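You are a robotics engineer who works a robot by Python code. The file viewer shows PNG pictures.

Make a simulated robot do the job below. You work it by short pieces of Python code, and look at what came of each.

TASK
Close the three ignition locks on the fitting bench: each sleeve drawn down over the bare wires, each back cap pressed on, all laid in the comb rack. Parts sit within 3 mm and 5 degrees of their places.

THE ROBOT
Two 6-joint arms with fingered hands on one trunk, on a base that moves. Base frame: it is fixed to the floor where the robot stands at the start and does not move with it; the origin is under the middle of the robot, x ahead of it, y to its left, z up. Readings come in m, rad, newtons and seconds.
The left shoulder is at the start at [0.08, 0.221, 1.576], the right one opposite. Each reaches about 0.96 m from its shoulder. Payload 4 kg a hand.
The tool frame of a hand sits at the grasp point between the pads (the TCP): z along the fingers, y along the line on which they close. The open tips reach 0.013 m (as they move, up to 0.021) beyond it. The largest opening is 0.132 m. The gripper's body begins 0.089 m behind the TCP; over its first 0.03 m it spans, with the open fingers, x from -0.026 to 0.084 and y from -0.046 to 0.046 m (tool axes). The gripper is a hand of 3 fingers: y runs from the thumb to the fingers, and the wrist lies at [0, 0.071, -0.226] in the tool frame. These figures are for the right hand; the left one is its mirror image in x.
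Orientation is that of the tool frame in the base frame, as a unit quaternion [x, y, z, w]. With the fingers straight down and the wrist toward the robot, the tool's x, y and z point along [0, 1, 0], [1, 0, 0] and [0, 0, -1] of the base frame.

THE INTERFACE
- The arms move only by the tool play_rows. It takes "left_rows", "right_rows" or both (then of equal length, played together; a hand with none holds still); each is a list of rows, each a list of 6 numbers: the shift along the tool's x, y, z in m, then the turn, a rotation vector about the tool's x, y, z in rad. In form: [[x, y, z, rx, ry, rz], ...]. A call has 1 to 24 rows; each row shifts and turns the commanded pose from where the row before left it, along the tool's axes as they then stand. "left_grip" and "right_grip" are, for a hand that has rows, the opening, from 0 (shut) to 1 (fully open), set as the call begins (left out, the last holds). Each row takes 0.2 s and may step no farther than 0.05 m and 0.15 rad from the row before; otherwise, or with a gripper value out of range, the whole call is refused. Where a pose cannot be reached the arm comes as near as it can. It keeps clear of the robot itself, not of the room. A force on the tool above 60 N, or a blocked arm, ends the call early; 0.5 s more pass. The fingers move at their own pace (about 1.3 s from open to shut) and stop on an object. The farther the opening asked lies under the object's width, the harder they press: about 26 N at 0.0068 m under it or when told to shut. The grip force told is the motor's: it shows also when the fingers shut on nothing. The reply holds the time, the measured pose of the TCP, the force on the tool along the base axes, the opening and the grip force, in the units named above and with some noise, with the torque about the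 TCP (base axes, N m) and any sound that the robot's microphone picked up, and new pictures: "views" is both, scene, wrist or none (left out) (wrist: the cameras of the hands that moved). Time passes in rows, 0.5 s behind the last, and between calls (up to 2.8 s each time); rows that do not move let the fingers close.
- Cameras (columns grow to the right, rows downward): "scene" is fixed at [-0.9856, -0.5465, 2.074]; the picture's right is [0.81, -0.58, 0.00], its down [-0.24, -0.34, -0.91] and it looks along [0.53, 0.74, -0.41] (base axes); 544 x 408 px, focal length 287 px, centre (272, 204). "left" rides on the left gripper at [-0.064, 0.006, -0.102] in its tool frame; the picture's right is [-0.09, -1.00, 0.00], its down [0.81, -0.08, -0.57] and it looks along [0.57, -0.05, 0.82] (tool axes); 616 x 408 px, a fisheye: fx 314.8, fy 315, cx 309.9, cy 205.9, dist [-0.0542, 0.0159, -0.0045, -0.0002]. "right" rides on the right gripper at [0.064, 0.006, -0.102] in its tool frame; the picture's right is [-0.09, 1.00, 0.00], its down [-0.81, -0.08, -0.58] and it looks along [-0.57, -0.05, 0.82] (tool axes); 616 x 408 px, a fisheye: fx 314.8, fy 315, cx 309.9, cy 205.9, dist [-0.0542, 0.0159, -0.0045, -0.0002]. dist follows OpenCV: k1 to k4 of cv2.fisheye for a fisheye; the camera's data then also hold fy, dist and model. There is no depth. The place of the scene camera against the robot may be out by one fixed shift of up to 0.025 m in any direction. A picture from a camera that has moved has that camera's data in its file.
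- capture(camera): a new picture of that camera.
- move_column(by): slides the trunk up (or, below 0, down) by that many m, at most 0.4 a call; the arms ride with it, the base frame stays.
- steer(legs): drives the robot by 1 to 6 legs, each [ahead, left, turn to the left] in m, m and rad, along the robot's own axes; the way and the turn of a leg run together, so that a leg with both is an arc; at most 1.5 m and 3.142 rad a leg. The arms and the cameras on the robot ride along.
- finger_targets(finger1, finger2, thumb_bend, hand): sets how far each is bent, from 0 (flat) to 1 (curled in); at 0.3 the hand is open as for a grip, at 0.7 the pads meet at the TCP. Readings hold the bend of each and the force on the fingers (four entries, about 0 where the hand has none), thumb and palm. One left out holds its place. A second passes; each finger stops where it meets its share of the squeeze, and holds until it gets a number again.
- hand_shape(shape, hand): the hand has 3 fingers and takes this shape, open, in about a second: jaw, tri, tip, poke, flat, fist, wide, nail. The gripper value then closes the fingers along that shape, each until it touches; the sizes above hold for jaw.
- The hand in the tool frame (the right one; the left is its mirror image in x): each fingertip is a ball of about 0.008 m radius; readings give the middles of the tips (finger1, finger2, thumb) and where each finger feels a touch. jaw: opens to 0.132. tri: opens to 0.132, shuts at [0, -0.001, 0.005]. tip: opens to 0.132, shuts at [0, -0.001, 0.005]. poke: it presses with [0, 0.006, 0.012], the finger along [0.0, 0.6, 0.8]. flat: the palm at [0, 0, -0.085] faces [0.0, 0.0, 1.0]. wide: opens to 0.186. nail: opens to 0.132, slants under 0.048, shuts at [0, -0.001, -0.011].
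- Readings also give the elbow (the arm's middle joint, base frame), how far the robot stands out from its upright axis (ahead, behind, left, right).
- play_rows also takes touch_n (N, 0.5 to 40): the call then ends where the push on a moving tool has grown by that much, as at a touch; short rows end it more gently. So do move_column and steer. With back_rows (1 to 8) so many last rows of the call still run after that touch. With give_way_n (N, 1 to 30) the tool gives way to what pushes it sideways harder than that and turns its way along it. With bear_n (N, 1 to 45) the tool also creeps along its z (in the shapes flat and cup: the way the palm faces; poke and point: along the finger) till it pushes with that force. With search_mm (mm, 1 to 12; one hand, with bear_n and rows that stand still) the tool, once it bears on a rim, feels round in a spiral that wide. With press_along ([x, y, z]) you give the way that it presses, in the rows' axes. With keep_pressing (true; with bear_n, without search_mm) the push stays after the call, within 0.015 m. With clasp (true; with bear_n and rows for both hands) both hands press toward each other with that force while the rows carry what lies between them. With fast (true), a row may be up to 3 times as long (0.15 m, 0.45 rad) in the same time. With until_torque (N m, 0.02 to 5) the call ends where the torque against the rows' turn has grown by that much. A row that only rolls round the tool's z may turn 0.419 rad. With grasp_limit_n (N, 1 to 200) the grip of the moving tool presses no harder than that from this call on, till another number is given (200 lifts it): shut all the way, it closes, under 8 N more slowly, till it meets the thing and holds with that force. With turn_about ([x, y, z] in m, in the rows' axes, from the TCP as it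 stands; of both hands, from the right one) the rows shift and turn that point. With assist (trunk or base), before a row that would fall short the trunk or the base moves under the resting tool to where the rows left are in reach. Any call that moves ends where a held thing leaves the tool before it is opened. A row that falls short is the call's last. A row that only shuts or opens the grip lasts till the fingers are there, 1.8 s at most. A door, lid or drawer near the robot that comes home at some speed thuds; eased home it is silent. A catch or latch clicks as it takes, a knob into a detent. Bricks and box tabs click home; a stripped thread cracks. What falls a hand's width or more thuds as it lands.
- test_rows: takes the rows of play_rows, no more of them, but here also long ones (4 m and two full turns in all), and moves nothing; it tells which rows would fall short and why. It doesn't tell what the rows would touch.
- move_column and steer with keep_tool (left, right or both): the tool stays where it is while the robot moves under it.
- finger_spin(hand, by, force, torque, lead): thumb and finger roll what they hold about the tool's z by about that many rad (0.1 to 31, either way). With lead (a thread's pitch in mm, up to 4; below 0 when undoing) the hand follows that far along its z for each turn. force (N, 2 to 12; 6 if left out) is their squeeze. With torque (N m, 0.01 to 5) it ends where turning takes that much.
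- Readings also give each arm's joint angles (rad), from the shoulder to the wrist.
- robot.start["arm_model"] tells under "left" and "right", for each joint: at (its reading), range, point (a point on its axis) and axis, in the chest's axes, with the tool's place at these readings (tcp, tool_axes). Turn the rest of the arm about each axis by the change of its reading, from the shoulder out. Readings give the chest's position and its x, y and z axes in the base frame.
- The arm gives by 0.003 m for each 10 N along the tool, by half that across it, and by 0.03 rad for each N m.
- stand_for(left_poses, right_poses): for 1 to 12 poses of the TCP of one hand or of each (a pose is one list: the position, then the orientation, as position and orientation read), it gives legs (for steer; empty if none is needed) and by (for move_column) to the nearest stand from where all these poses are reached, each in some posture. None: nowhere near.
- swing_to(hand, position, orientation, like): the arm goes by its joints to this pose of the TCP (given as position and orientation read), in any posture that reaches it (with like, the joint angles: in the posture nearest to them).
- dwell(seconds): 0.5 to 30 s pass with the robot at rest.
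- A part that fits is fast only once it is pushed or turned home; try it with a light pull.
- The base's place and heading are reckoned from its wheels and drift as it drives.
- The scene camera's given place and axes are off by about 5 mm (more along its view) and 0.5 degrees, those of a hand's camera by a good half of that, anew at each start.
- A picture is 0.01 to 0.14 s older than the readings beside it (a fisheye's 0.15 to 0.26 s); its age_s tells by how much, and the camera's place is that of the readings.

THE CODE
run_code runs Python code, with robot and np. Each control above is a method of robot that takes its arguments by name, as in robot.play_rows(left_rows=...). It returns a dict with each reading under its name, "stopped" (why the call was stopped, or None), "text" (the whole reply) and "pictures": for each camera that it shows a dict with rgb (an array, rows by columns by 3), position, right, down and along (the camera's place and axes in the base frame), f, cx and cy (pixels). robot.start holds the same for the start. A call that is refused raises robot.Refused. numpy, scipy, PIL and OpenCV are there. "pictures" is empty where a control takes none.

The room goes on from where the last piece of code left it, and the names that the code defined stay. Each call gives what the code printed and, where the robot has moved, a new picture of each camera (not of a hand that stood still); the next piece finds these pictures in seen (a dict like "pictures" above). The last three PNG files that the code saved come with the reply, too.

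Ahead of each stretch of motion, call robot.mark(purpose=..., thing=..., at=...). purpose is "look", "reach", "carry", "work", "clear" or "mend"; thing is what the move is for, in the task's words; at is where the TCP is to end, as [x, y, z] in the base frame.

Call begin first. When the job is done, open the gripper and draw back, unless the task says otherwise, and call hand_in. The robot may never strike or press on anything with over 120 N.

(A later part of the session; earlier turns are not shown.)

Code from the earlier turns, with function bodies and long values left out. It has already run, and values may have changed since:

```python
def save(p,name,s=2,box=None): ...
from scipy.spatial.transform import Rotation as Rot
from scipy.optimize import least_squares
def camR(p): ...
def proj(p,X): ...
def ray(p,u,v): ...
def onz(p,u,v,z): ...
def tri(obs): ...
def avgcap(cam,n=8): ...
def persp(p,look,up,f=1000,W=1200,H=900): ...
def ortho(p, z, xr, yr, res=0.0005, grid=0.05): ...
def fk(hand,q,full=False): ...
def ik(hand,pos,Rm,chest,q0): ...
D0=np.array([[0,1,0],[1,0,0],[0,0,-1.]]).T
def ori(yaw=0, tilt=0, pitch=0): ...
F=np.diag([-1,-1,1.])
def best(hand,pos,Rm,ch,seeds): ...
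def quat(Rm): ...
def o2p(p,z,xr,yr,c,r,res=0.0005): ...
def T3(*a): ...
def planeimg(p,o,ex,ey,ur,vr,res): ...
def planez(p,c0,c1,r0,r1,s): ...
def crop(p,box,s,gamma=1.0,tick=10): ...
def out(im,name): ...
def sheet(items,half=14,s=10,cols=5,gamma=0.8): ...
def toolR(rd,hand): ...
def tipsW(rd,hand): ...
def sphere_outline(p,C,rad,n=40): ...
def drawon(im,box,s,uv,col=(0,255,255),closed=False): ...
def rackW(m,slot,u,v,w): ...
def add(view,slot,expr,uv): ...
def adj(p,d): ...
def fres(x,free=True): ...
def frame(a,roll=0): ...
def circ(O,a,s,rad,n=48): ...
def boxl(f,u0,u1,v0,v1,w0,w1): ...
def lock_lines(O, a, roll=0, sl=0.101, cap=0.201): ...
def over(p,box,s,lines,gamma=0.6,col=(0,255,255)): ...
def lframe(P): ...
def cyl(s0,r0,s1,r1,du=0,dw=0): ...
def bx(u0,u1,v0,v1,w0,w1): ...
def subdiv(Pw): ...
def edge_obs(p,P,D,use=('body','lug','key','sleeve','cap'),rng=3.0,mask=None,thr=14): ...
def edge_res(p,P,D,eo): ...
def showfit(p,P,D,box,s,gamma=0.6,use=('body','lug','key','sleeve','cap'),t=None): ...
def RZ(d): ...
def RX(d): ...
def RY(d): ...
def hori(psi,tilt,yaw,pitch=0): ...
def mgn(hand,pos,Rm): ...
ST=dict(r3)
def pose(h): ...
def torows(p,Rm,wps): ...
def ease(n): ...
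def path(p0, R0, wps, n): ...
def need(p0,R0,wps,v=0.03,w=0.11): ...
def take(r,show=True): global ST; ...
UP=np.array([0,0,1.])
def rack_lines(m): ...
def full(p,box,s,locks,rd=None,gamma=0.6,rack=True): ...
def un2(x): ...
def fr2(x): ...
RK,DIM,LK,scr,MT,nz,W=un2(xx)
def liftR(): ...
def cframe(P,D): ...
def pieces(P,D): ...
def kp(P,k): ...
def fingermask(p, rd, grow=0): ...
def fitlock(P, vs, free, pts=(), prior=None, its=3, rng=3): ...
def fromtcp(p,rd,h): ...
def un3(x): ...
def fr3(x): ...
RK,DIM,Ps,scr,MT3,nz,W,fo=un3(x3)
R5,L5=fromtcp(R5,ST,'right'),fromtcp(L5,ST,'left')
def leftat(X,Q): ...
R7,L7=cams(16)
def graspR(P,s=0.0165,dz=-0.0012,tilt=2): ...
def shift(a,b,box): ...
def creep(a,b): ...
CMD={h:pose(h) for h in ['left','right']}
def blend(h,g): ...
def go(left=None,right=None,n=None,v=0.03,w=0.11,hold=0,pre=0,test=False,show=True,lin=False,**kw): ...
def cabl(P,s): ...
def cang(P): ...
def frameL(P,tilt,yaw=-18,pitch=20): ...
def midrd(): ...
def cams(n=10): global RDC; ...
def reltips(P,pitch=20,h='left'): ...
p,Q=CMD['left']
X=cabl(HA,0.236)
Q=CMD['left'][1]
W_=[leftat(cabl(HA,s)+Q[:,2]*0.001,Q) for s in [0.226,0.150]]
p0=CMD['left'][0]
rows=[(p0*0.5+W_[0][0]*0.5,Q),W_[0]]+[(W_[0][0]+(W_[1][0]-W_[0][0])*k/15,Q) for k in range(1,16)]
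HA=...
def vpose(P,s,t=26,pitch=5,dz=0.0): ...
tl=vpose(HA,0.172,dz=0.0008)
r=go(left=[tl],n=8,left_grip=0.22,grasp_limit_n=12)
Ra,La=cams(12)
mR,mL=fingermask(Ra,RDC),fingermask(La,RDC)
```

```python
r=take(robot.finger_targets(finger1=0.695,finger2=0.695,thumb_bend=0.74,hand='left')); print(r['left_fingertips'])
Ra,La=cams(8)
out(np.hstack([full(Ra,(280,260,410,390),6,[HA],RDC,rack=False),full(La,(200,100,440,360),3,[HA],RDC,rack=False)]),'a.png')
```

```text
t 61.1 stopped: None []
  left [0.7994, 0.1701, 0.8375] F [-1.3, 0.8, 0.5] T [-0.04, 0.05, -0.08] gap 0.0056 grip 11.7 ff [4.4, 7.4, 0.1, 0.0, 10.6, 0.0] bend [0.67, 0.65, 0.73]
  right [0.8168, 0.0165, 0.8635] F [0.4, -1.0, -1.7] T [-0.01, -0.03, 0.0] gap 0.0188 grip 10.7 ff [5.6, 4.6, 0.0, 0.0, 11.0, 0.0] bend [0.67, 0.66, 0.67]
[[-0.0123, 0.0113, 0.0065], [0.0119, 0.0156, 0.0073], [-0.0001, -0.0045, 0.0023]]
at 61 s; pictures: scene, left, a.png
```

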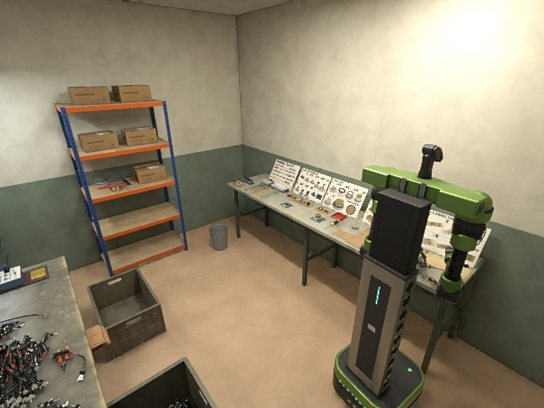

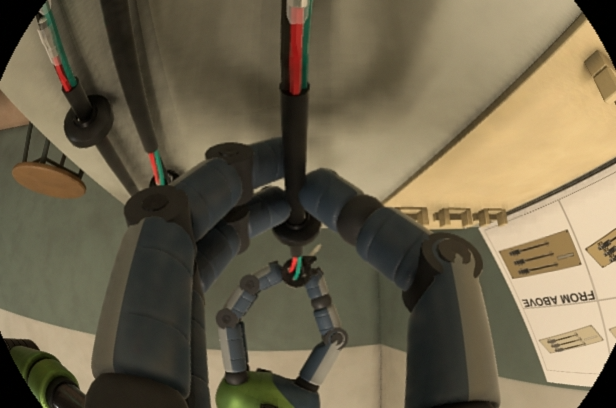

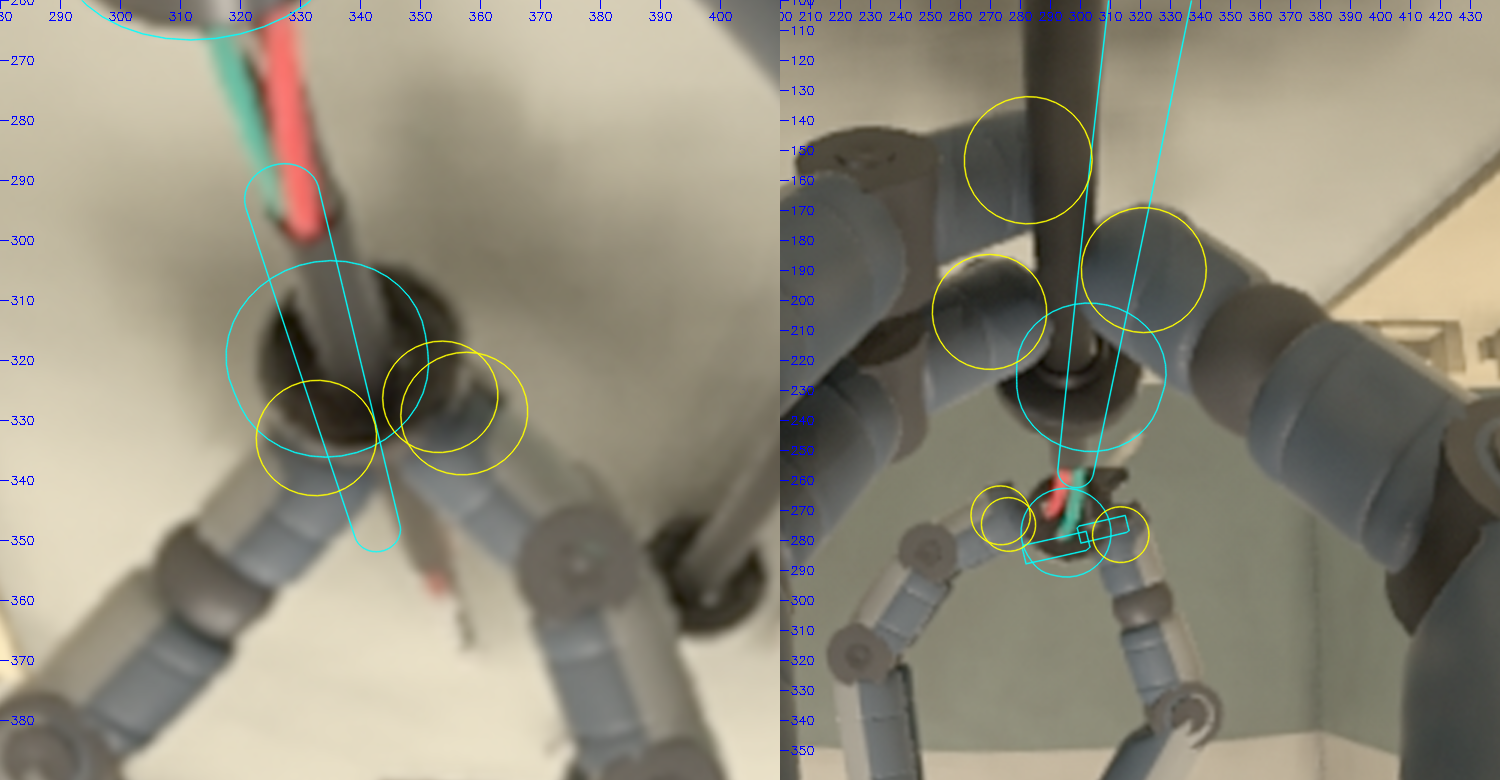

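```python
mR,mL=fingermask(Ra,RDC),fingermask(La,RDC)
HA=fitlock(HA,[],['by','bp'],pts=[(Ra,'cap',340.3,319),(La,'cap',296,221),(Ra,'sf',331,296),(Ra,'sb',352,352),(La,'sb',294.5,90)],its=0)
print(reltips(HA,5)); d=-cframe(HA,DIM)[1][:,1]
Rbefore=Ra
p,Q=CMD['left']; end=p+d*0.050
robot.mark(purpose='work',thing='sleeve',at=end.tolist())
r=go(left=[(p+(end-p)*k/12,Q) for k in range(1,13)],lin=True,touch_n=5)
print('moved',(pose('left')[0]-p)@d)
Ra,La=cams(12)
out(np.hstack([crop(Ra,(250,100,410,390),3,0.6),crop(La,(200,60,440,350),3,0.6)]),'a.png')
```

```text
{'x': 0.8208, 'y': 0.0008, 'z': 0.864, 'yaw': 6.7, 'pitch': -1.3, 'roll': -12.2, 'sl': 0.0943, 'cap': 0.1372, 'by': 1.0, 'bp': -11.2} rms 2.72 []
[[-0.0052  0.1821 -0.0091]
 [-0.0104  0.1602  0.0009]
 [ 0.0103  0.1723 -0.0001]]
t 64.2 stopped: stopped in row 12 (left hand): the force on the tool changed by as much as was asked; the commanded pose now lies on the row's line, as far along as the tool got ["left joints allow a turn about the tool's z of: [0.0, -2.269]", "stopped in row 12 (left hand): the force on the tool changed by as much as was asked; the commanded pose now lies on the row's line, as far along as the tool got"]
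  left [0.8078, 0.1277, 0.8492] F [-0.7, 1.5, 0.3] T [-0.03, 0.01, -0.09] gap 0.0051 grip 11.4 ff [4.3, 7.4, 0.1, 0.2, 10.7, 0.1] bend [0.67, 0.65, 0.74]
  right [0.8189, 0.0145, 0.8642] F [0.7, -1.1, -0.4] T [-0.06, -0.04, -0.03] gap 0.0185 grip 11.0 ff [5.1, 4.9, 0.1, 0.0, 11.0, 0.0] bend [0.67, 0.66, 0.67]
  err left [ 0.2  4.7 -1.4] [-0.25  0.06 -0.03]
moved 0.045194786381285934
at 64 s; pictures: scene, left, a.png
```

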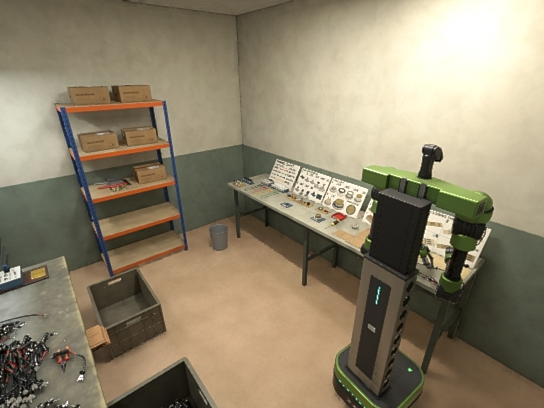

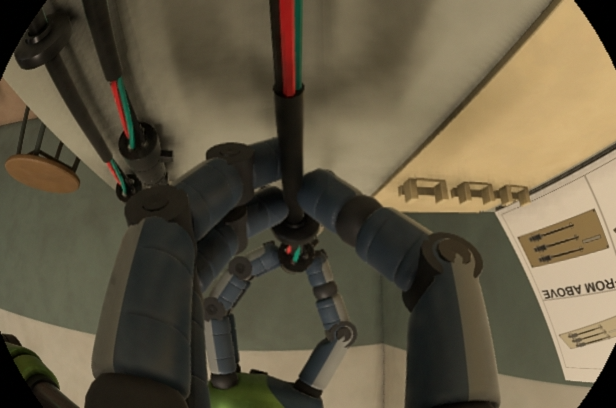

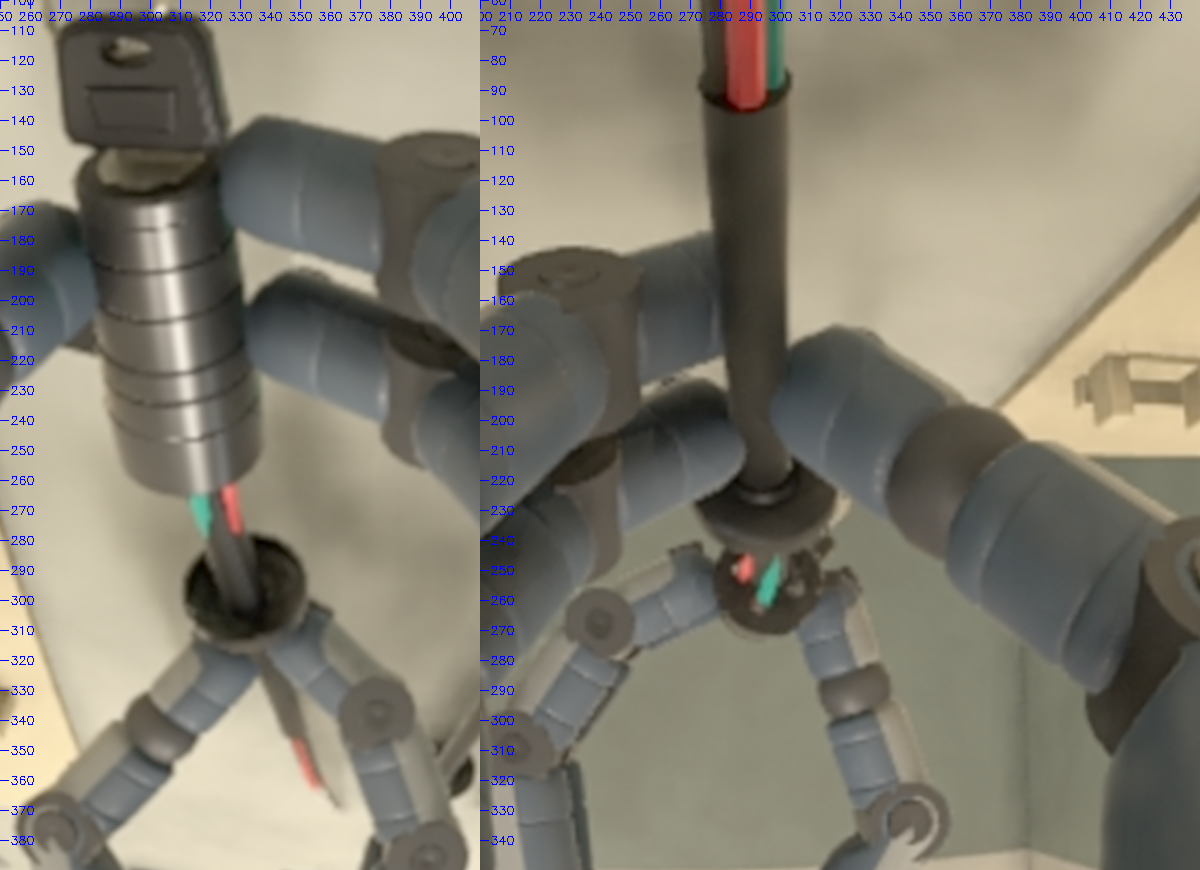

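```python
Ra,La=cams(20)
out(np.hstack([crop(W['R4'],(262,62,332,122),10,0.45,tick=5),crop(Ra,(262,98,332,158),10,0.45,tick=5)]),'a.png')
mR,mL=fingermask(Ra,RDC),fingermask(La,RDC)
HB=fitlock(dict(HA,sl=0.049,cap=0.092),[(Ra,('body',),mR)],['x','y','z','yaw','pitch','by','bp','cap','sl'],pts=[(Ra,'front',300,157.5),(La,'back',296,257.5),(Ra,'cap',331.5,297.5),(La,'cap',295,226),(Ra,'sb',350,347),(La,'sb',288.5,90)],prior=dict(pitch=0.02,yaw=0.02))
out(np.hstack([full(Ra,(250,100,410,390),3,[HB],RDC,rack=False),full(La,(200,60,440,350),3,[HB],RDC,rack=False)]),'b.png')
```

```text
{'x': 0.8217, 'y': -0.0007, 'z': 0.8657, 'yaw': 5.8, 'pitch': -3.7, 'roll': -12.2, 'sl': 0.0578, 'cap': 0.0949, 'by': 3.8, 'bp': -5.7} rms 0.60 [105]
at 64 s; pictures: a.png, b.png
```

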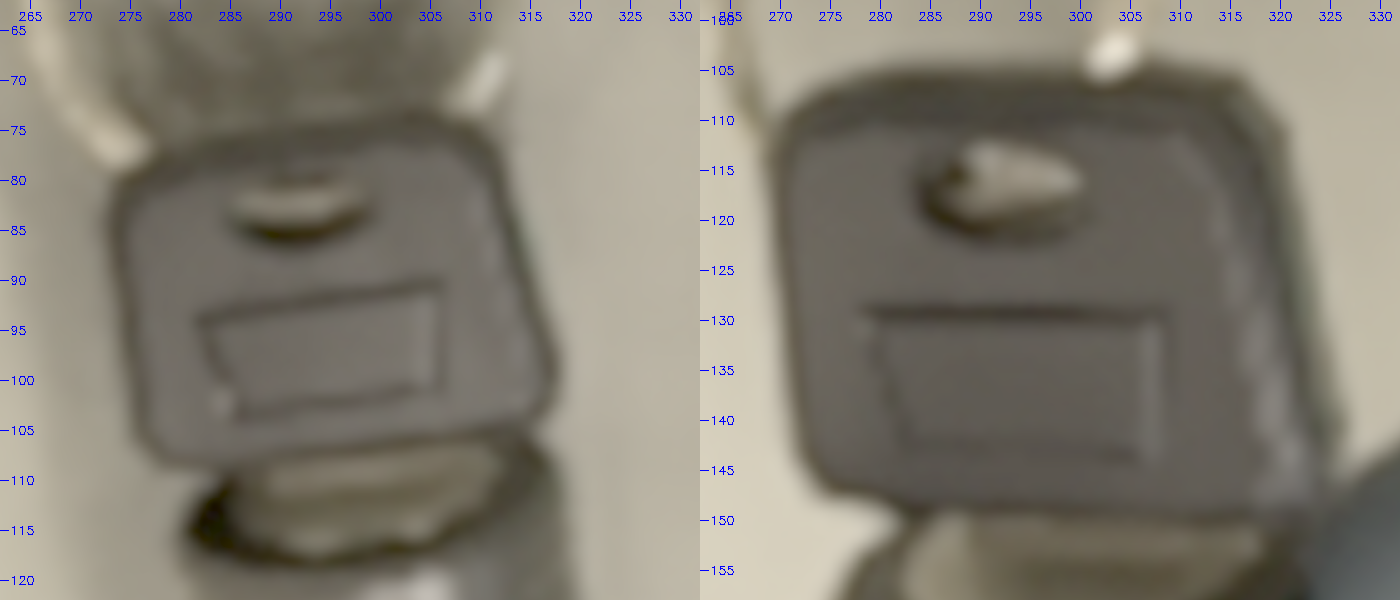

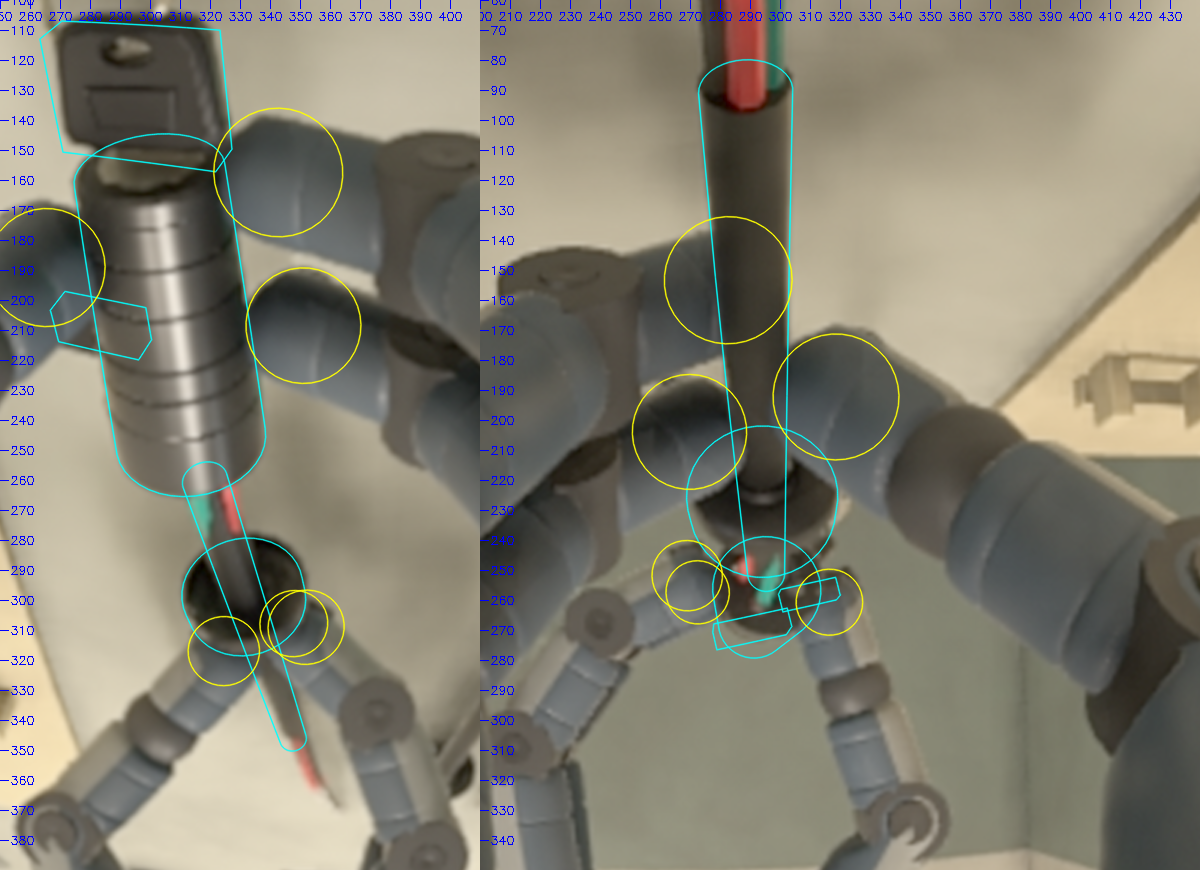

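```python
def keyroll(p,P,a,b):
    n=np.cross(ray(p,*a),ray(p,*b)); O,Rm=lframe(dict(P,roll=0))
    return np.degrees(np.arctan(-(n@Rm[:,0])/(n@Rm[:,2])))
print('A at start',keyroll(W['R4'],Ps['A'],(282,93.8),(306,90.6)))
for P in [HA,HB]: print('A now',keyroll(Ra,P,(279,129.2),(308,129.4)))
print('A first grip',keyroll(R5,dict(x=0,y=0,z=0,yaw=np.radians(7.8),pitch=-0.02),(288,131),(319.5,127.7)))
print('A fallen',keyroll(R7,LK['A'],(252.5,85),(268,82.3)),'B',keyroll(R7,LK['B'],(338,121.3),(353.7,121.8)),'C',keyroll(R7,LK['C'],(394.5,13),(412.3,15.7)))
```

```text
A at start -5.426984146569465
A now -5.194255365017016
A now -3.107398314006287
A first grip -3.7508410141734165
A fallen -19.04743591957374 B 4.858156721892409 C 24.07684521188786
at 64 s; pictures: none, as the robot has not moved
```

```python
HB=dict(HA,sl=0.05,cap=0.095,z=HA['z']-0.022,by=np.radians(-1.2),bp=np.radians(-5.6))
def pairpose(P,s,tilt,yaw=-24,pitch=14,dz=0.0):
    Q=hori(cang(P)[0],tilt,yaw,pitch); return leftat(cabl(P,s)-UP*dz,Q)
tl=pairpose(HB,0.122,-16); pr,Qr=CMD['right']; tr=(pr-UP*0.022,Qr)
print(mgn('left',*tl),mgn('left',*pairpose(HB,0.058,-20)))
print(robot.test_rows(left_rows=torows(*CMD['left'],[tl,pairpose(HB,0.056,-18)]),right_rows=torows(*CMD['right'],[tr,tr]))['text'])
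robot.mark(purpose='reach',thing='back cap',at=tl[0].tolist())
r=go(left=[tl],right=[tr],n=7,pre=1,left_grip=0.28)
Ra,La=cams(14); mR,mL=fingermask(Ra,RDC),fingermask(La,RDC)
out(np.hstack([full(Ra,(250,130,410,408),4,[HB],RDC,rack=False),full(La,(220,60,440,338),4,[HB],RDC,rack=False)]),'a.png')
```

```text
-0.09699437180010731 0.09782500123199611
left hand would fall short: row 1 (row 1: joint 6 at its end (1 is at the shoulder); short by 0.003 m and 0.07 rad; another posture of the arm reaches the last pose; with assist the robot looks for a place from which the rows are in reach)
left fingertips at the last pose, as now bent (base frame): [[0.81, 0.076, 0.831], [0.799, 0.055, 0.833], [0.819, 0.062, 0.843]]
right fingertips at the last pose, as now bent (base frame): [[0.806, 0.002, 0.836], [0.802, 0.025, 0.835], [0.837, 0.017, 0.84]]
t 67.5 stopped: None ["left joints allow a turn about the tool's z of: [0.0, -2.443]", "right joints allow a turn about the tool's z of: [1.92, 0.0]"]
  left [0.8055, 0.1255, 0.836] F [-0.5, -0.4, 0.1] T [0.0, -0.02, 0.0] gap 0.0363 grip 0.1 ff [0.0, 0.0, 0.0, 0.1, 0.0, 0.1] bend [0.59, 0.59, 0.59]
  right [0.8164, 0.015, 0.8415] F [0.3, 0.1, -0.3] T [0.0, 0.03, 0.02] gap 0.0182 grip 10.3 ff [5.4, 5.3, 0.0, 0.0, 10.8, 0.0] bend [0.68, 0.66, 0.67]
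  err left [-2.  -2.6  0.9] [-1.32  1.06  2.16]
  err right [-1.2 -1.  -1.2] [0.12 0.3  0.01]
at 67 s; pictures: scene, right, left, a.png
```

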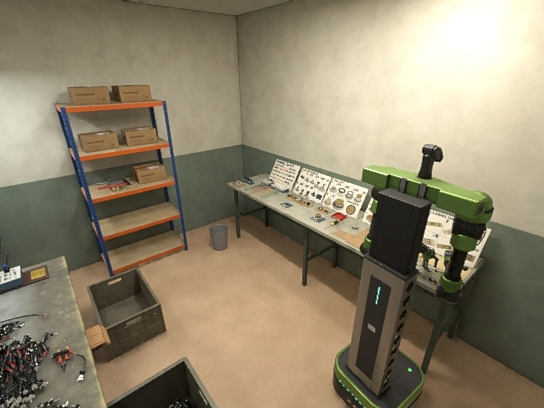

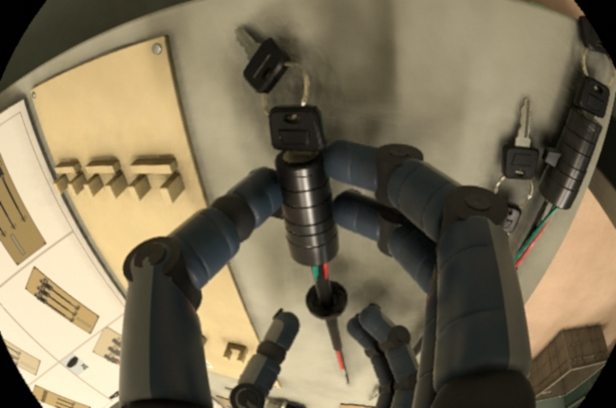

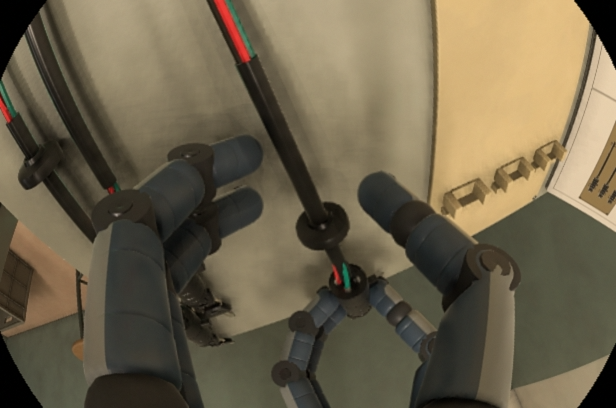

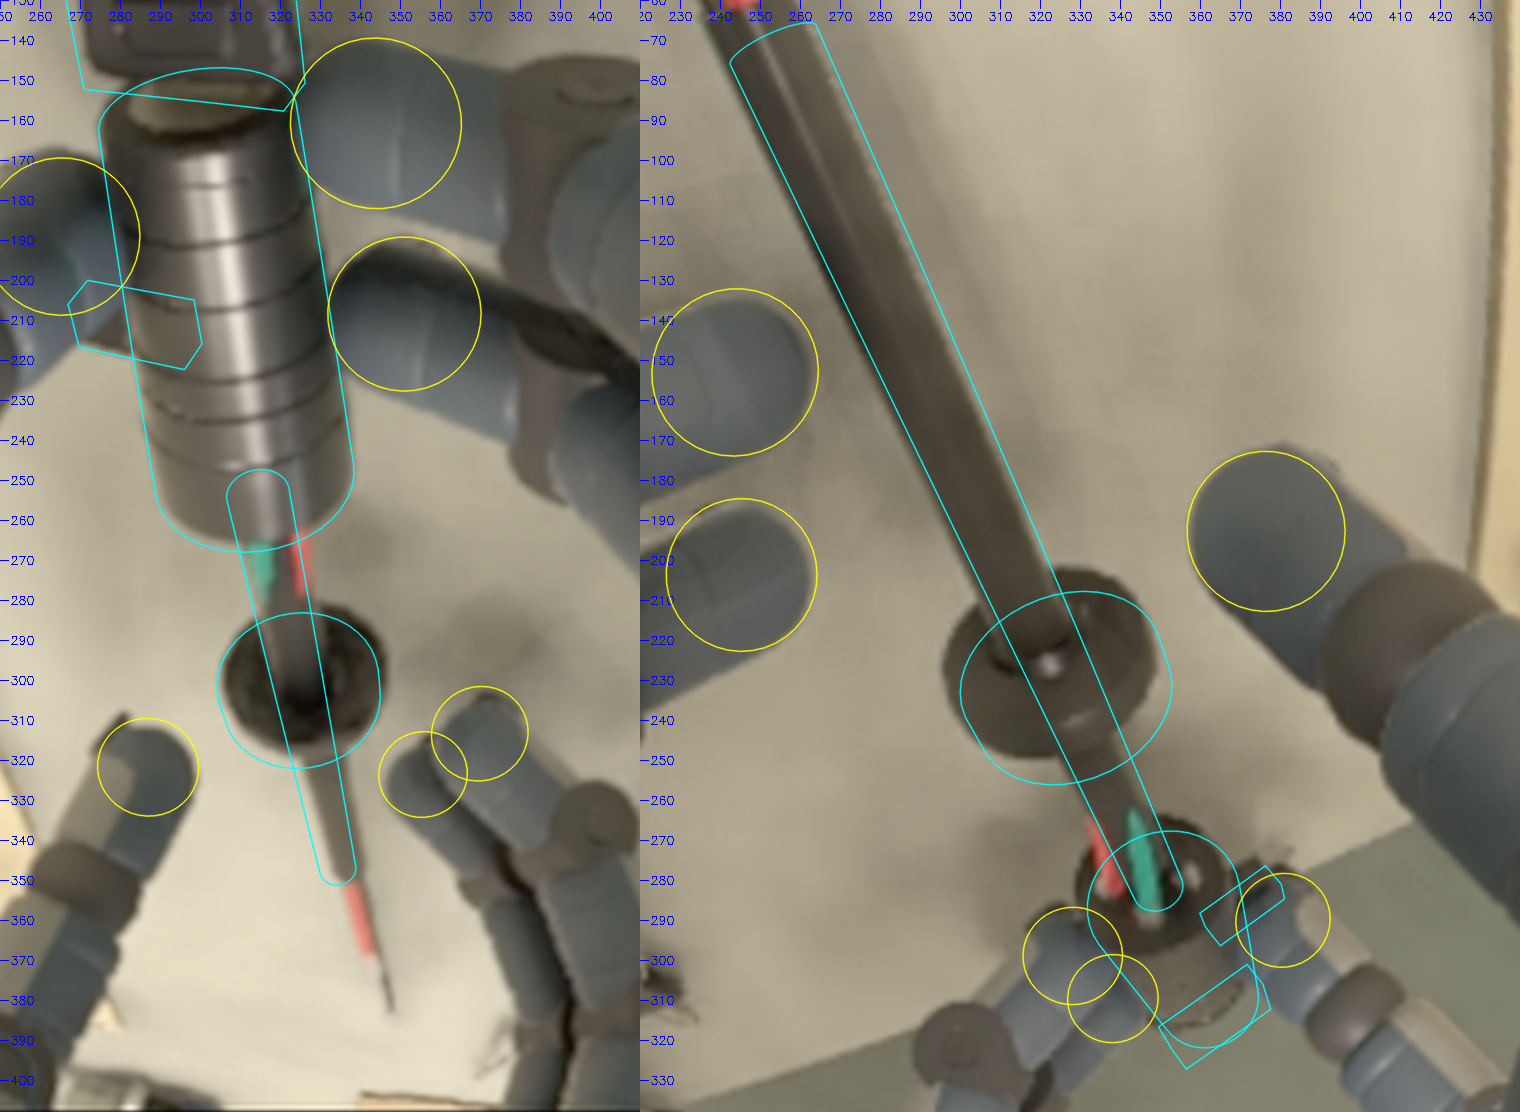

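```python
def snap(P,Rp,Lp,rd,useR,useL,free,pts,tips=(),prior=None,its=2,rng=3):
    # also corrects the left hand's pose against the right's; pts: ('R'|'L',key,u,v); tips: ('R'|'L',finger,u,v) of the other hand
    P0=dict(P); P=dict(P); prior=prior or {}; dl=np.zeros(6); mR,mL=fingermask(Rp,rd),fingermask(Lp,rd)
    def state(dl):
        q=dict(rd); q['left_position']=np.array(rd['left_position'])+dl[:3]
        q['left_orientation']=(Rot.from_rotvec(dl[3:])*Rot.from_quat(rd['left_orientation'])).as_quat()
        return q,{'R':fromtcp(Rp,q,'right'),'L':fromtcp(Lp,q,'left')}
    for it_ in range(its+1):
        q,C=state(dl)
        eo={k:edge_obs(C[k],P,DIM,use=u,mask=m,rng=rng if it_<its else 2) for k,u,m in [('R',useR,mR),('L',useL,mL)]} if it_ else {}
        xi=np.r_[[P.get(k,0.) for k in free],dl]
        def f(x):
            Q=dict(P); Q.update(zip(free,x)); q,C=state(x[-6:])
            return np.concatenate([edge_res(C[k],Q,DIM,e)*0.7 for k,e in eo.items()]+[(proj(C[c],kp(Q,k))-[u,v])*1.5 for c,k,u,v in pts]
              +[(proj(C[c],tipsW(q,'left' if c=='R' else 'right')[j])-[u,v])*0.8 for c,j,u,v in tips]
              +[(x[:-6]-xi[:-6])*np.array([3 if k in('yaw','pitch','roll','by','bp') else 30 for k in free]),[(Q[k]-P0.get(k,0))/sg for k,sg in prior.items()],x[-6:-3]/0.001,x[-3:]/0.003])
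        s_=least_squares(f,xi,loss='soft_l1',f_scale=1.0 if it_ else 5,x_scale=1e-3); P.update(zip(free,s_.x)); dl=s_.x[-6:]
    print({k:(round(float(np.degrees(v)),1) if k in('yaw','pitch','roll','by','bp') else round(float(v),4)) for k,v in P.items()},'rms %.2f'%np.std(s_.fun),'dl',dl)
    q,C=state(dl); return P,q,C['R'],C['L']
CMD['left']=pose('left'); RDC=midrd()
HB['roll']=np.radians(-4.5)
HB,RDC,Ra,La=snap(HB,Ra,La,RDC,('body','sleeve','cap'),('sleeve','cap'),['x','y','z','yaw','pitch','by','bp','cap','sl'],
  [('R','front',300,157.5),('L','back',348.5,280.5),('R','cap',326.5,299),('L','cap',322.5,225.5),('R','sb',336.5,349),('L','sb',246.5,59.5)],
  tips=[('R',2,287.5,323),('R',1,371,314.5),('R',0,357,324.5)],prior=dict(pitch=0.02,yaw=0.02))
print(reltips(HB,14)); O,Rm=lframe(dict(HB,roll=0)); print((tipsW(RDC,'right')-O)@Rm)
out(np.hstack([full(Ra,(250,130,410,408),4,[HB],RDC,rack=False),full(La,(220,40,440,318),4,[HB],RDC,rack=False)]),'a.png')
```

```text
{'x': 0.8206, 'y': 0.0002, 'z': 0.8421, 'yaw': 6.4, 'pitch': -2.8, 'roll': -4.5, 'sl': 0.051, 'cap': 0.0945, 'by': 0.7, 'bp': -4.6} rms 0.42 dl [ 0.0007 -0.0023  0.0007  0.0007  0.0002  0.0007]
[[-0.0169  0.1432 -0.0032]
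 [-0.0262  0.1219  0.0005]
 [ 0.0271  0.1121  0.0036]]
[[-0.015   0.0051 -0.0061]
 [-0.0168  0.0281 -0.0058]
 [ 0.0171  0.0159 -0.0016]]
at 67 s; pictures: a.png
```

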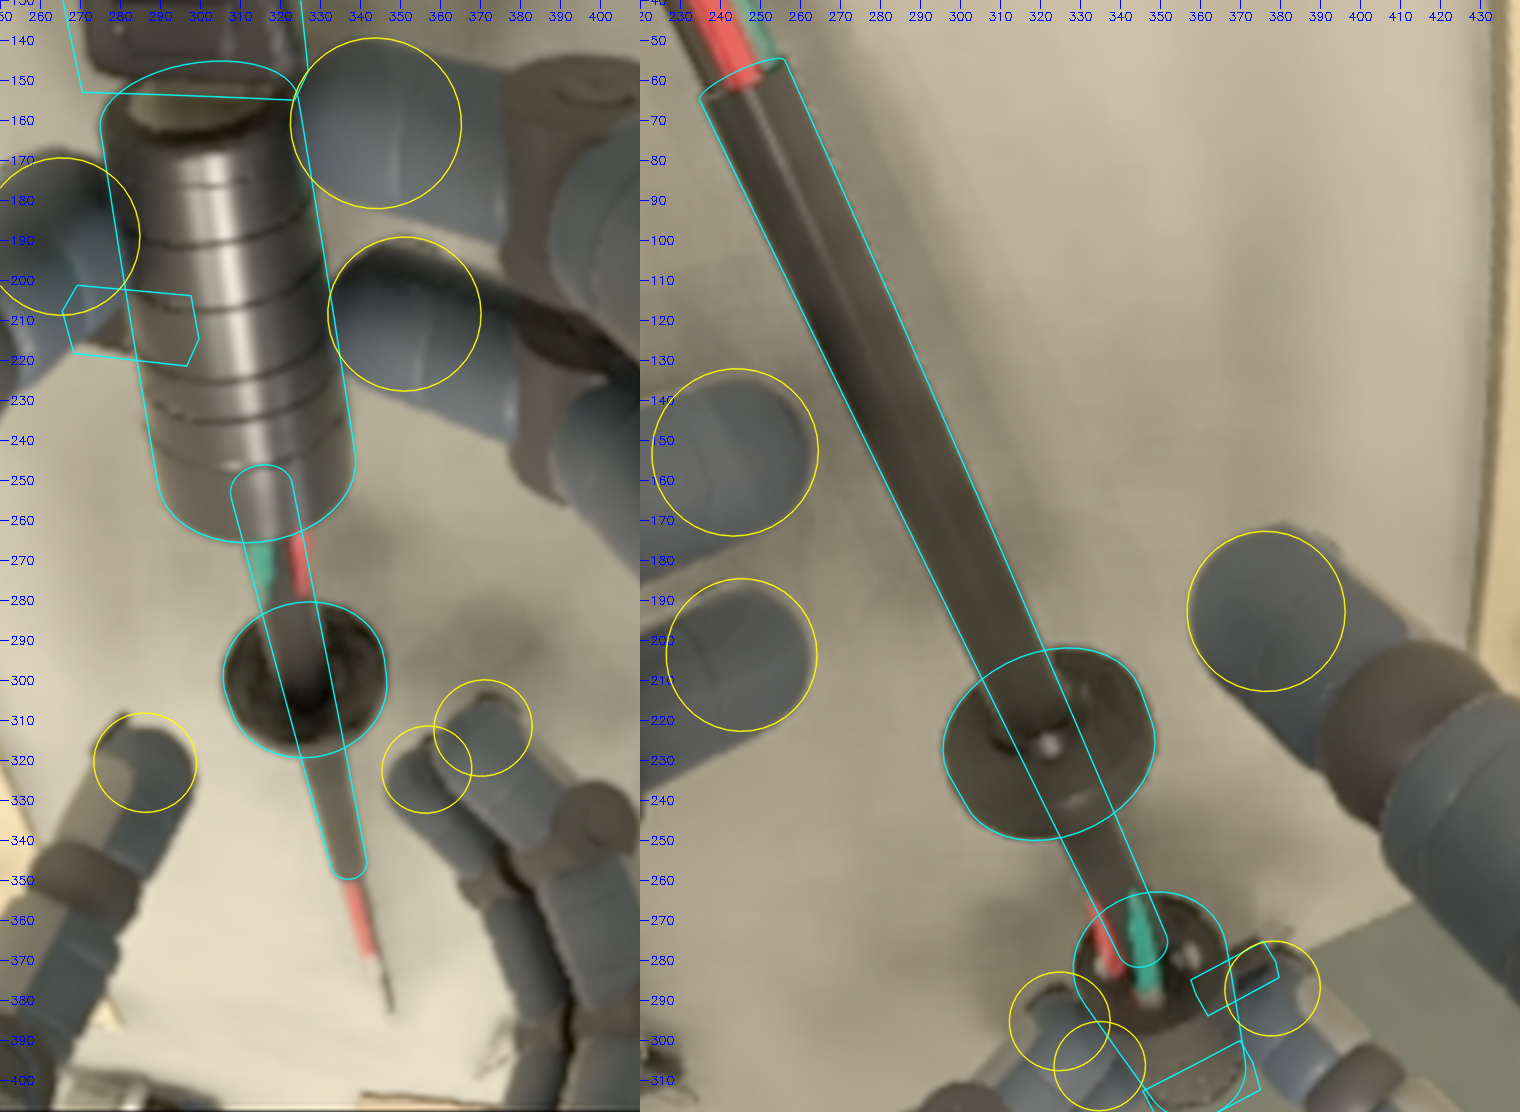

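```python
import inspect
pR,pL=cams()
save(pR,'r.png',2); save(pL,'l.png',2)
print({k:v for k,v in ST.items() if k not in('pictures','text')})
```

```text
{'stopped': None, 'clock': 67.5, 'left_position': [0.8055, 0.1255, 0.836], 'left_orientation': [-0.586, 0.789, -0.183, 0.026], 'left_wrist_force': [-0.5, -0.4, 0.1], 'left_torque': [0.0, -0.02, 0.0], 'left_finger_gap': 0.0363, 'left_grip_force': 0.1, 'left_shape': 'jaw', 'left_bend': [0.59, 0.59, 0.59], 'left_finger forces': [0.0, 0.0, 0.0, 0.1, 0.0, 0.1], 'left_fingertips': [[-0.0113, 0.0262, 0.0065], [0.0123, 0.0259, 0.0066], [0.0001, -0.0269, 0.0041]], 'left_joint angles': [-0.38, -0.201, 0.0, 1.833, 0.068, -0.595, -3.018], 'left_elbow': [0.3637, 0.3282, 1.0392], 'right_position': [0.8164, 0.015, 0.8415], 'right_orientation': [0.737, -0.667, 0.057, -0.091], 'right_wrist_force': [0.3, 0.1, -0.3], 'right_torque': [0.0, 0.03, 0.02], 'right_finger_gap': 0.0182, 'right_grip_force': 10.3, 'right_shape': 'fingers', 'right_bend': [0.68, 0.66, 0.67], 'right_finger forces': [5.4, 5.3, 0.0, 0.0, 10.8, 0.0], 'right_fingertips': [[0.0111, 0.0138, 0.003], [-0.0119, 0.0161, 0.0042], [-0.0004, -0.0182, 0.0063]], 'right_touch': [[0.0112, 0.0079, 0.0041], [-0.0123, 0.0105, 0.0049], [0.0002, -0.0121, 0.0056]], 'right_joint angles': [-0.384, -0.148, 0.0, 1.855, -0.271, -0.829, -2.752], 'right_elbow': [0.3817, -0.1329, 1.037], "left joints allow a turn about the tool's z of": [0.0, -2.443], "right joints allow a turn about the tool's z of": [1.92, 0.0], 'trunk travel left (down, up)': [-0.668, 0.172], 'robot x, y, heading': [0.3174, 0.0974, -0.006], 'stands out': [0.55, 0.29, 0.314, 0.314], 'chest position': [0.3195, 0.0956, 1.4154], 'chest axes': [[1.0, -0.0017, -0.0014], [0.0017, 1.0, 0.0], [0.0014, 0.0, 1.0]]}
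at 67 s; pictures: r.png, l.png
```

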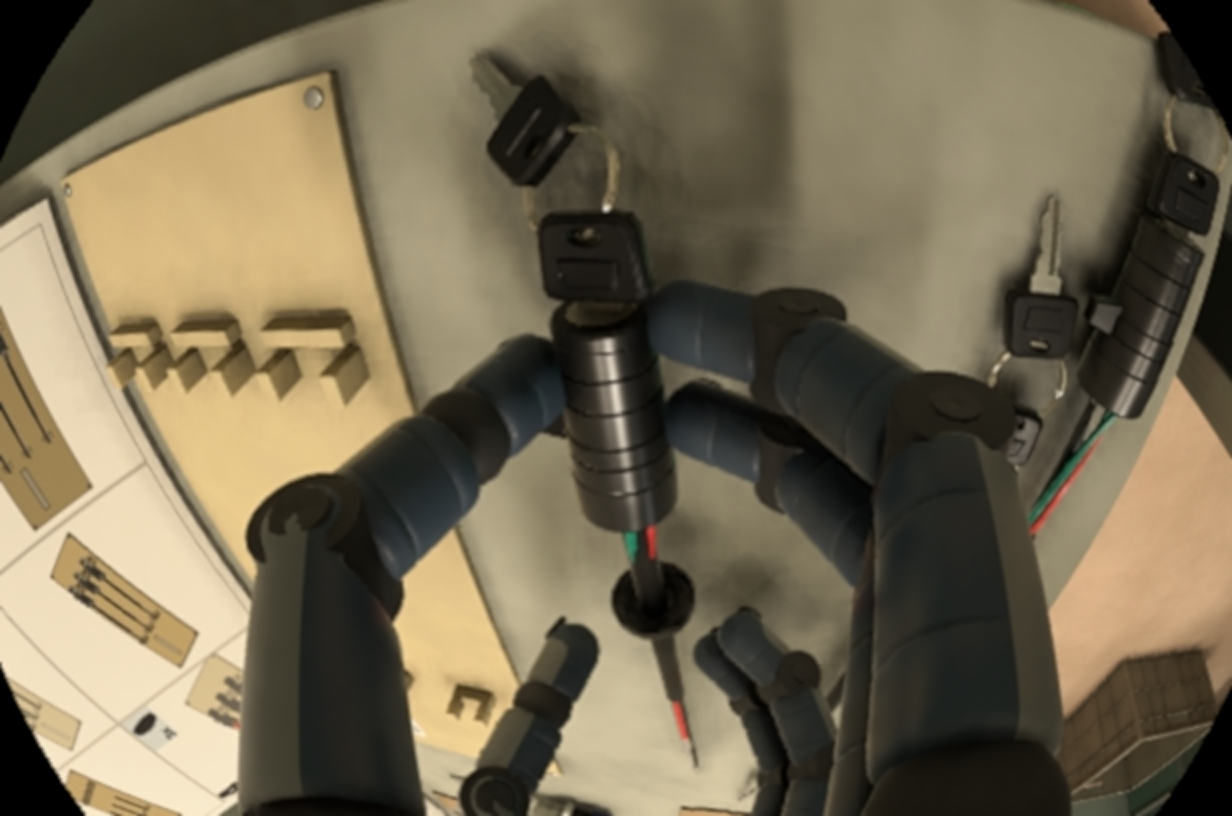

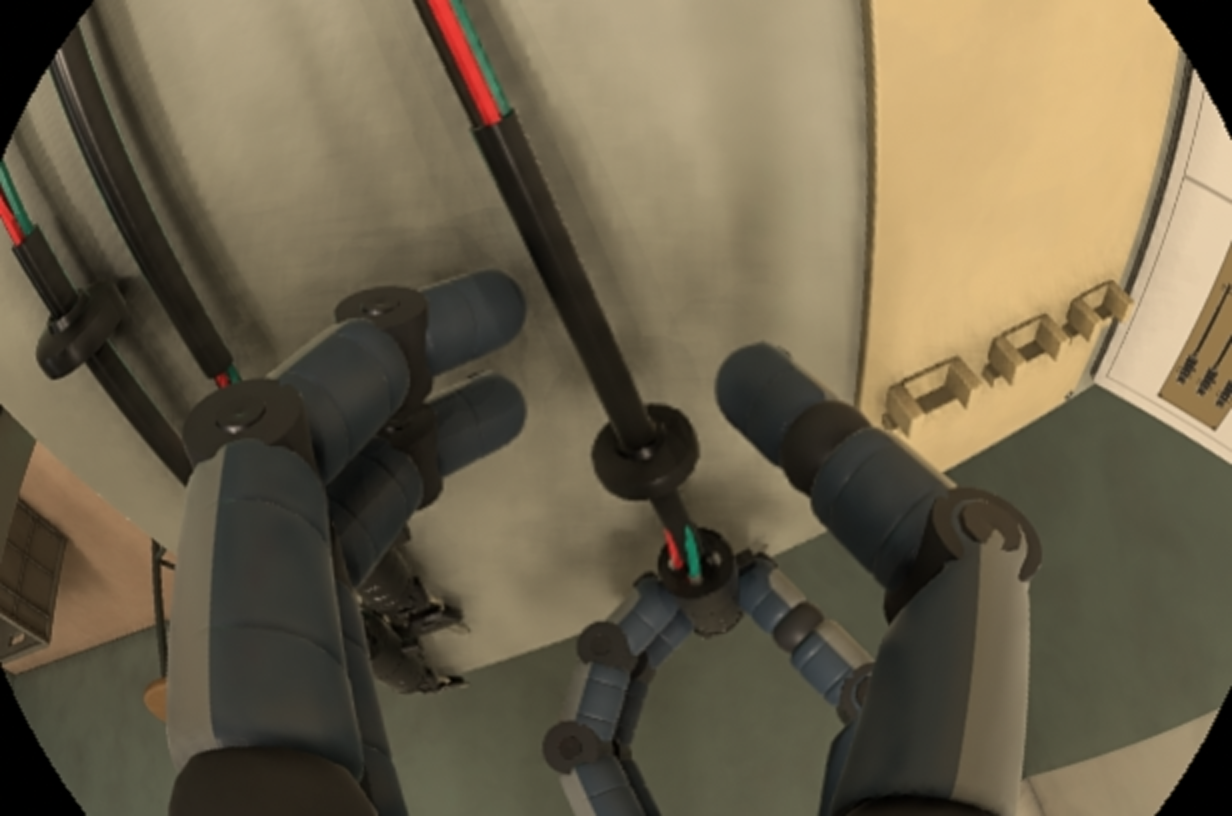

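```python
out(full(pL,(270,170,400,330),6,[HB],RDC,gamma=0.5,rack=False),'l.png')
out(full(pR,(260,220,400,400),5.5,[HB],RDC,gamma=0.5,rack=False),'r.png')
print(reltips(HB,14)*1000, CMD['left'][0], CMD['right'][0])
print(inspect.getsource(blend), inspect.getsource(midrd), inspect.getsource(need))
```

```text
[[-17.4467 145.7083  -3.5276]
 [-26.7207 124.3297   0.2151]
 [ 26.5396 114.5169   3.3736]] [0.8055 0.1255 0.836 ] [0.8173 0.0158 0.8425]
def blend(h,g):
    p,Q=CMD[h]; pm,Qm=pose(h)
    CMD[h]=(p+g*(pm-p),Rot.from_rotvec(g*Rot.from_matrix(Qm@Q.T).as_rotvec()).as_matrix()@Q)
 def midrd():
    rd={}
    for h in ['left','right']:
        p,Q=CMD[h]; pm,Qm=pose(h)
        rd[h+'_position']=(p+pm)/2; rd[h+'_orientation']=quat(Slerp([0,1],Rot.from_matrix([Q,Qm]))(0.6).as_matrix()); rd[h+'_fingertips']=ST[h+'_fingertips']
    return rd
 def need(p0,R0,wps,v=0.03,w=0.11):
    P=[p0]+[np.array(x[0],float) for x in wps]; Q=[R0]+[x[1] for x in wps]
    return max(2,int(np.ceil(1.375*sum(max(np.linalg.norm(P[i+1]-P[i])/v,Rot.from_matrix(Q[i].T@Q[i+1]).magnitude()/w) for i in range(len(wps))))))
at 67 s; pictures: l.png, r.png
```

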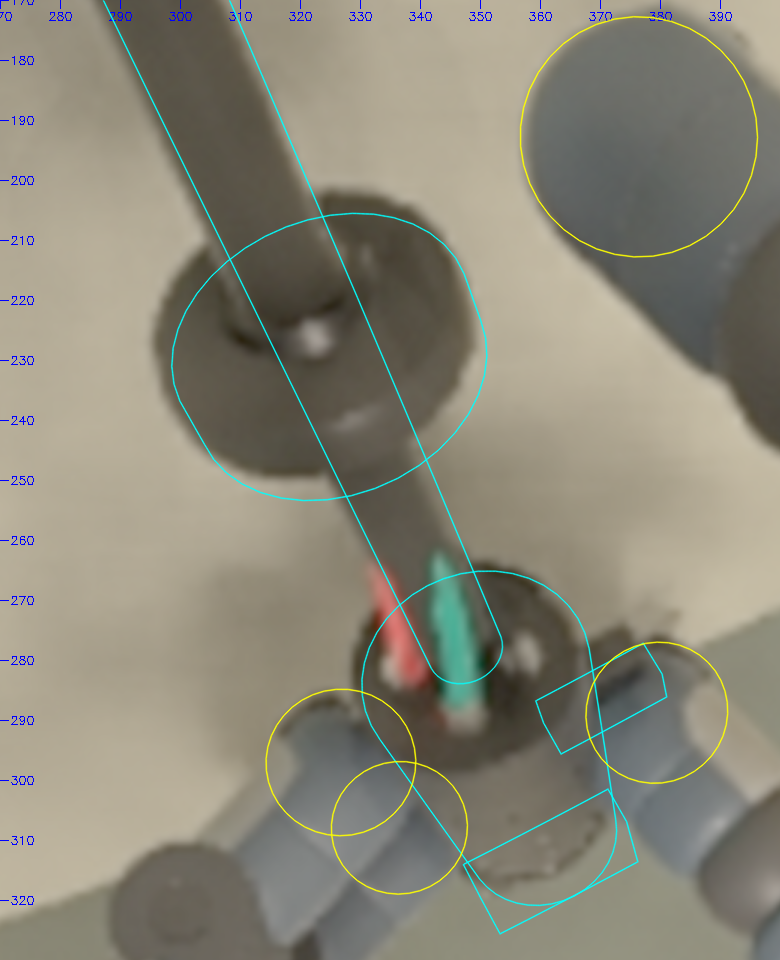

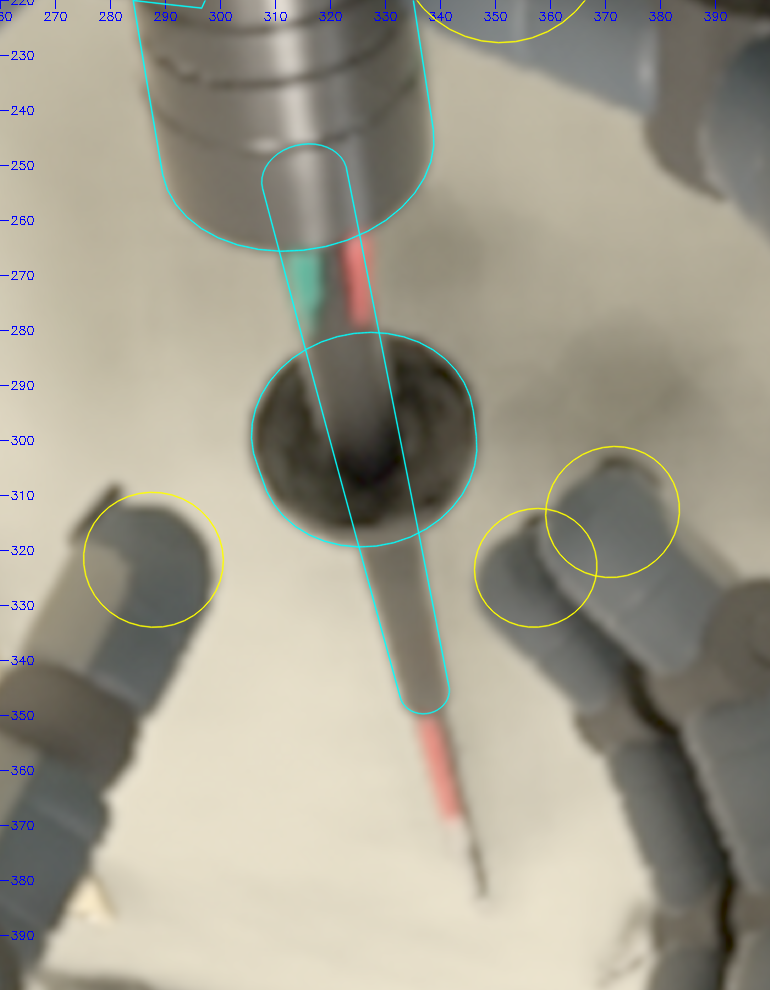

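```python
dl=np.array([0.0007,-0.002,0.0007])
def tipmodel(b1,b2,bt):
    return np.array([[-0.0118,0.0081+(0.7-b1)*0.16,0.0057],[0.012,0.0081+(0.7-b2)*0.16,0.0054],[0,-0.0092-(0.7-bt)*0.16,0.004]])
def relat(P,pq,T,pitch=0):
    Oc,Rc=cframe(P,DIM); Bm=RZ(cang(P)[0])@RX(cang(P)[1])@RY(-pitch)
    return np.round((pq[0]+T@pq[1].T-Oc)@Bm*1000,1)
for tilt,yaw,pitch in [(-16,-24,14),(-18,-22,18),(-18,-22,20),(-18,-24,20),(-18,-20,16),(-20,-24,20),(-14,-22,20)]:
    ms=[round(mgn('left',*pairpose(HB,s,tilt,yaw,pitch)),3) for s in (0.112,0.08,0.058)]
    print(tilt,yaw,pitch,ms); print(relat(HB,pairpose(HB,0.06,tilt,yaw,pitch),tipmodel(0.6,0.68,0.685),pitch))
print(relat(HB,pose('left'),tipmodel(0.6,0.68,0.685),14))
```

```text
-16 -24 14 [np.float64(-0.012), np.float64(0.133), np.float64(0.22)]
[[-14.   86.   -5. ]
 [-12.8  59.4  -0.5]
 [ 13.1  60.5   0.5]]
-18 -22 18 [np.float64(0.044), np.float64(0.223), np.float64(0.325)]
[[-14.7  85.5  -5.8]
 [-12.8  59.1  -0.4]
 [ 13.   60.8   0.4]]
-18 -22 20 [np.float64(0.072), np.float64(0.264), np.float64(0.371)]
[[-14.6  85.5  -5.9]
 [-12.8  59.1  -0.4]
 [ 13.   60.8   0.4]]
-18 -24 20 [np.float64(-0.015), np.float64(0.177), np.float64(0.291)]
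[[-13.7  86.   -6. ]
 [-12.8  59.6  -0.5]
 [ 13.1  60.3   0.5]]
-18 -20 16 [np.float64(0.105), np.float64(0.265), np.float64(0.358)]
[[-15.7  84.9  -5.7]
 [-12.7  58.6  -0.3]
 [ 13.   61.3   0.3]]
-20 -24 20 [np.float64(-0.069), np.float64(0.109), np.float64(0.238)]
[[-13.7  85.8  -6.9]
 [-12.8  59.5  -0.4]
 [ 13.1  60.3   0.5]]
-14 -22 20 [np.float64(0.207), np.float64(0.355), np.float64(0.437)]
[[-14.6  85.9  -4.1]
 [-12.8  59.1  -0.5]
 [ 13.   60.7   0.5]]
[[-15.3 145.4  -2.7]
 [-13.2 118.9   2.1]
 [ 12.6 120.8   2.7]]
at 67 s; pictures: none, as the robot has not moved
```

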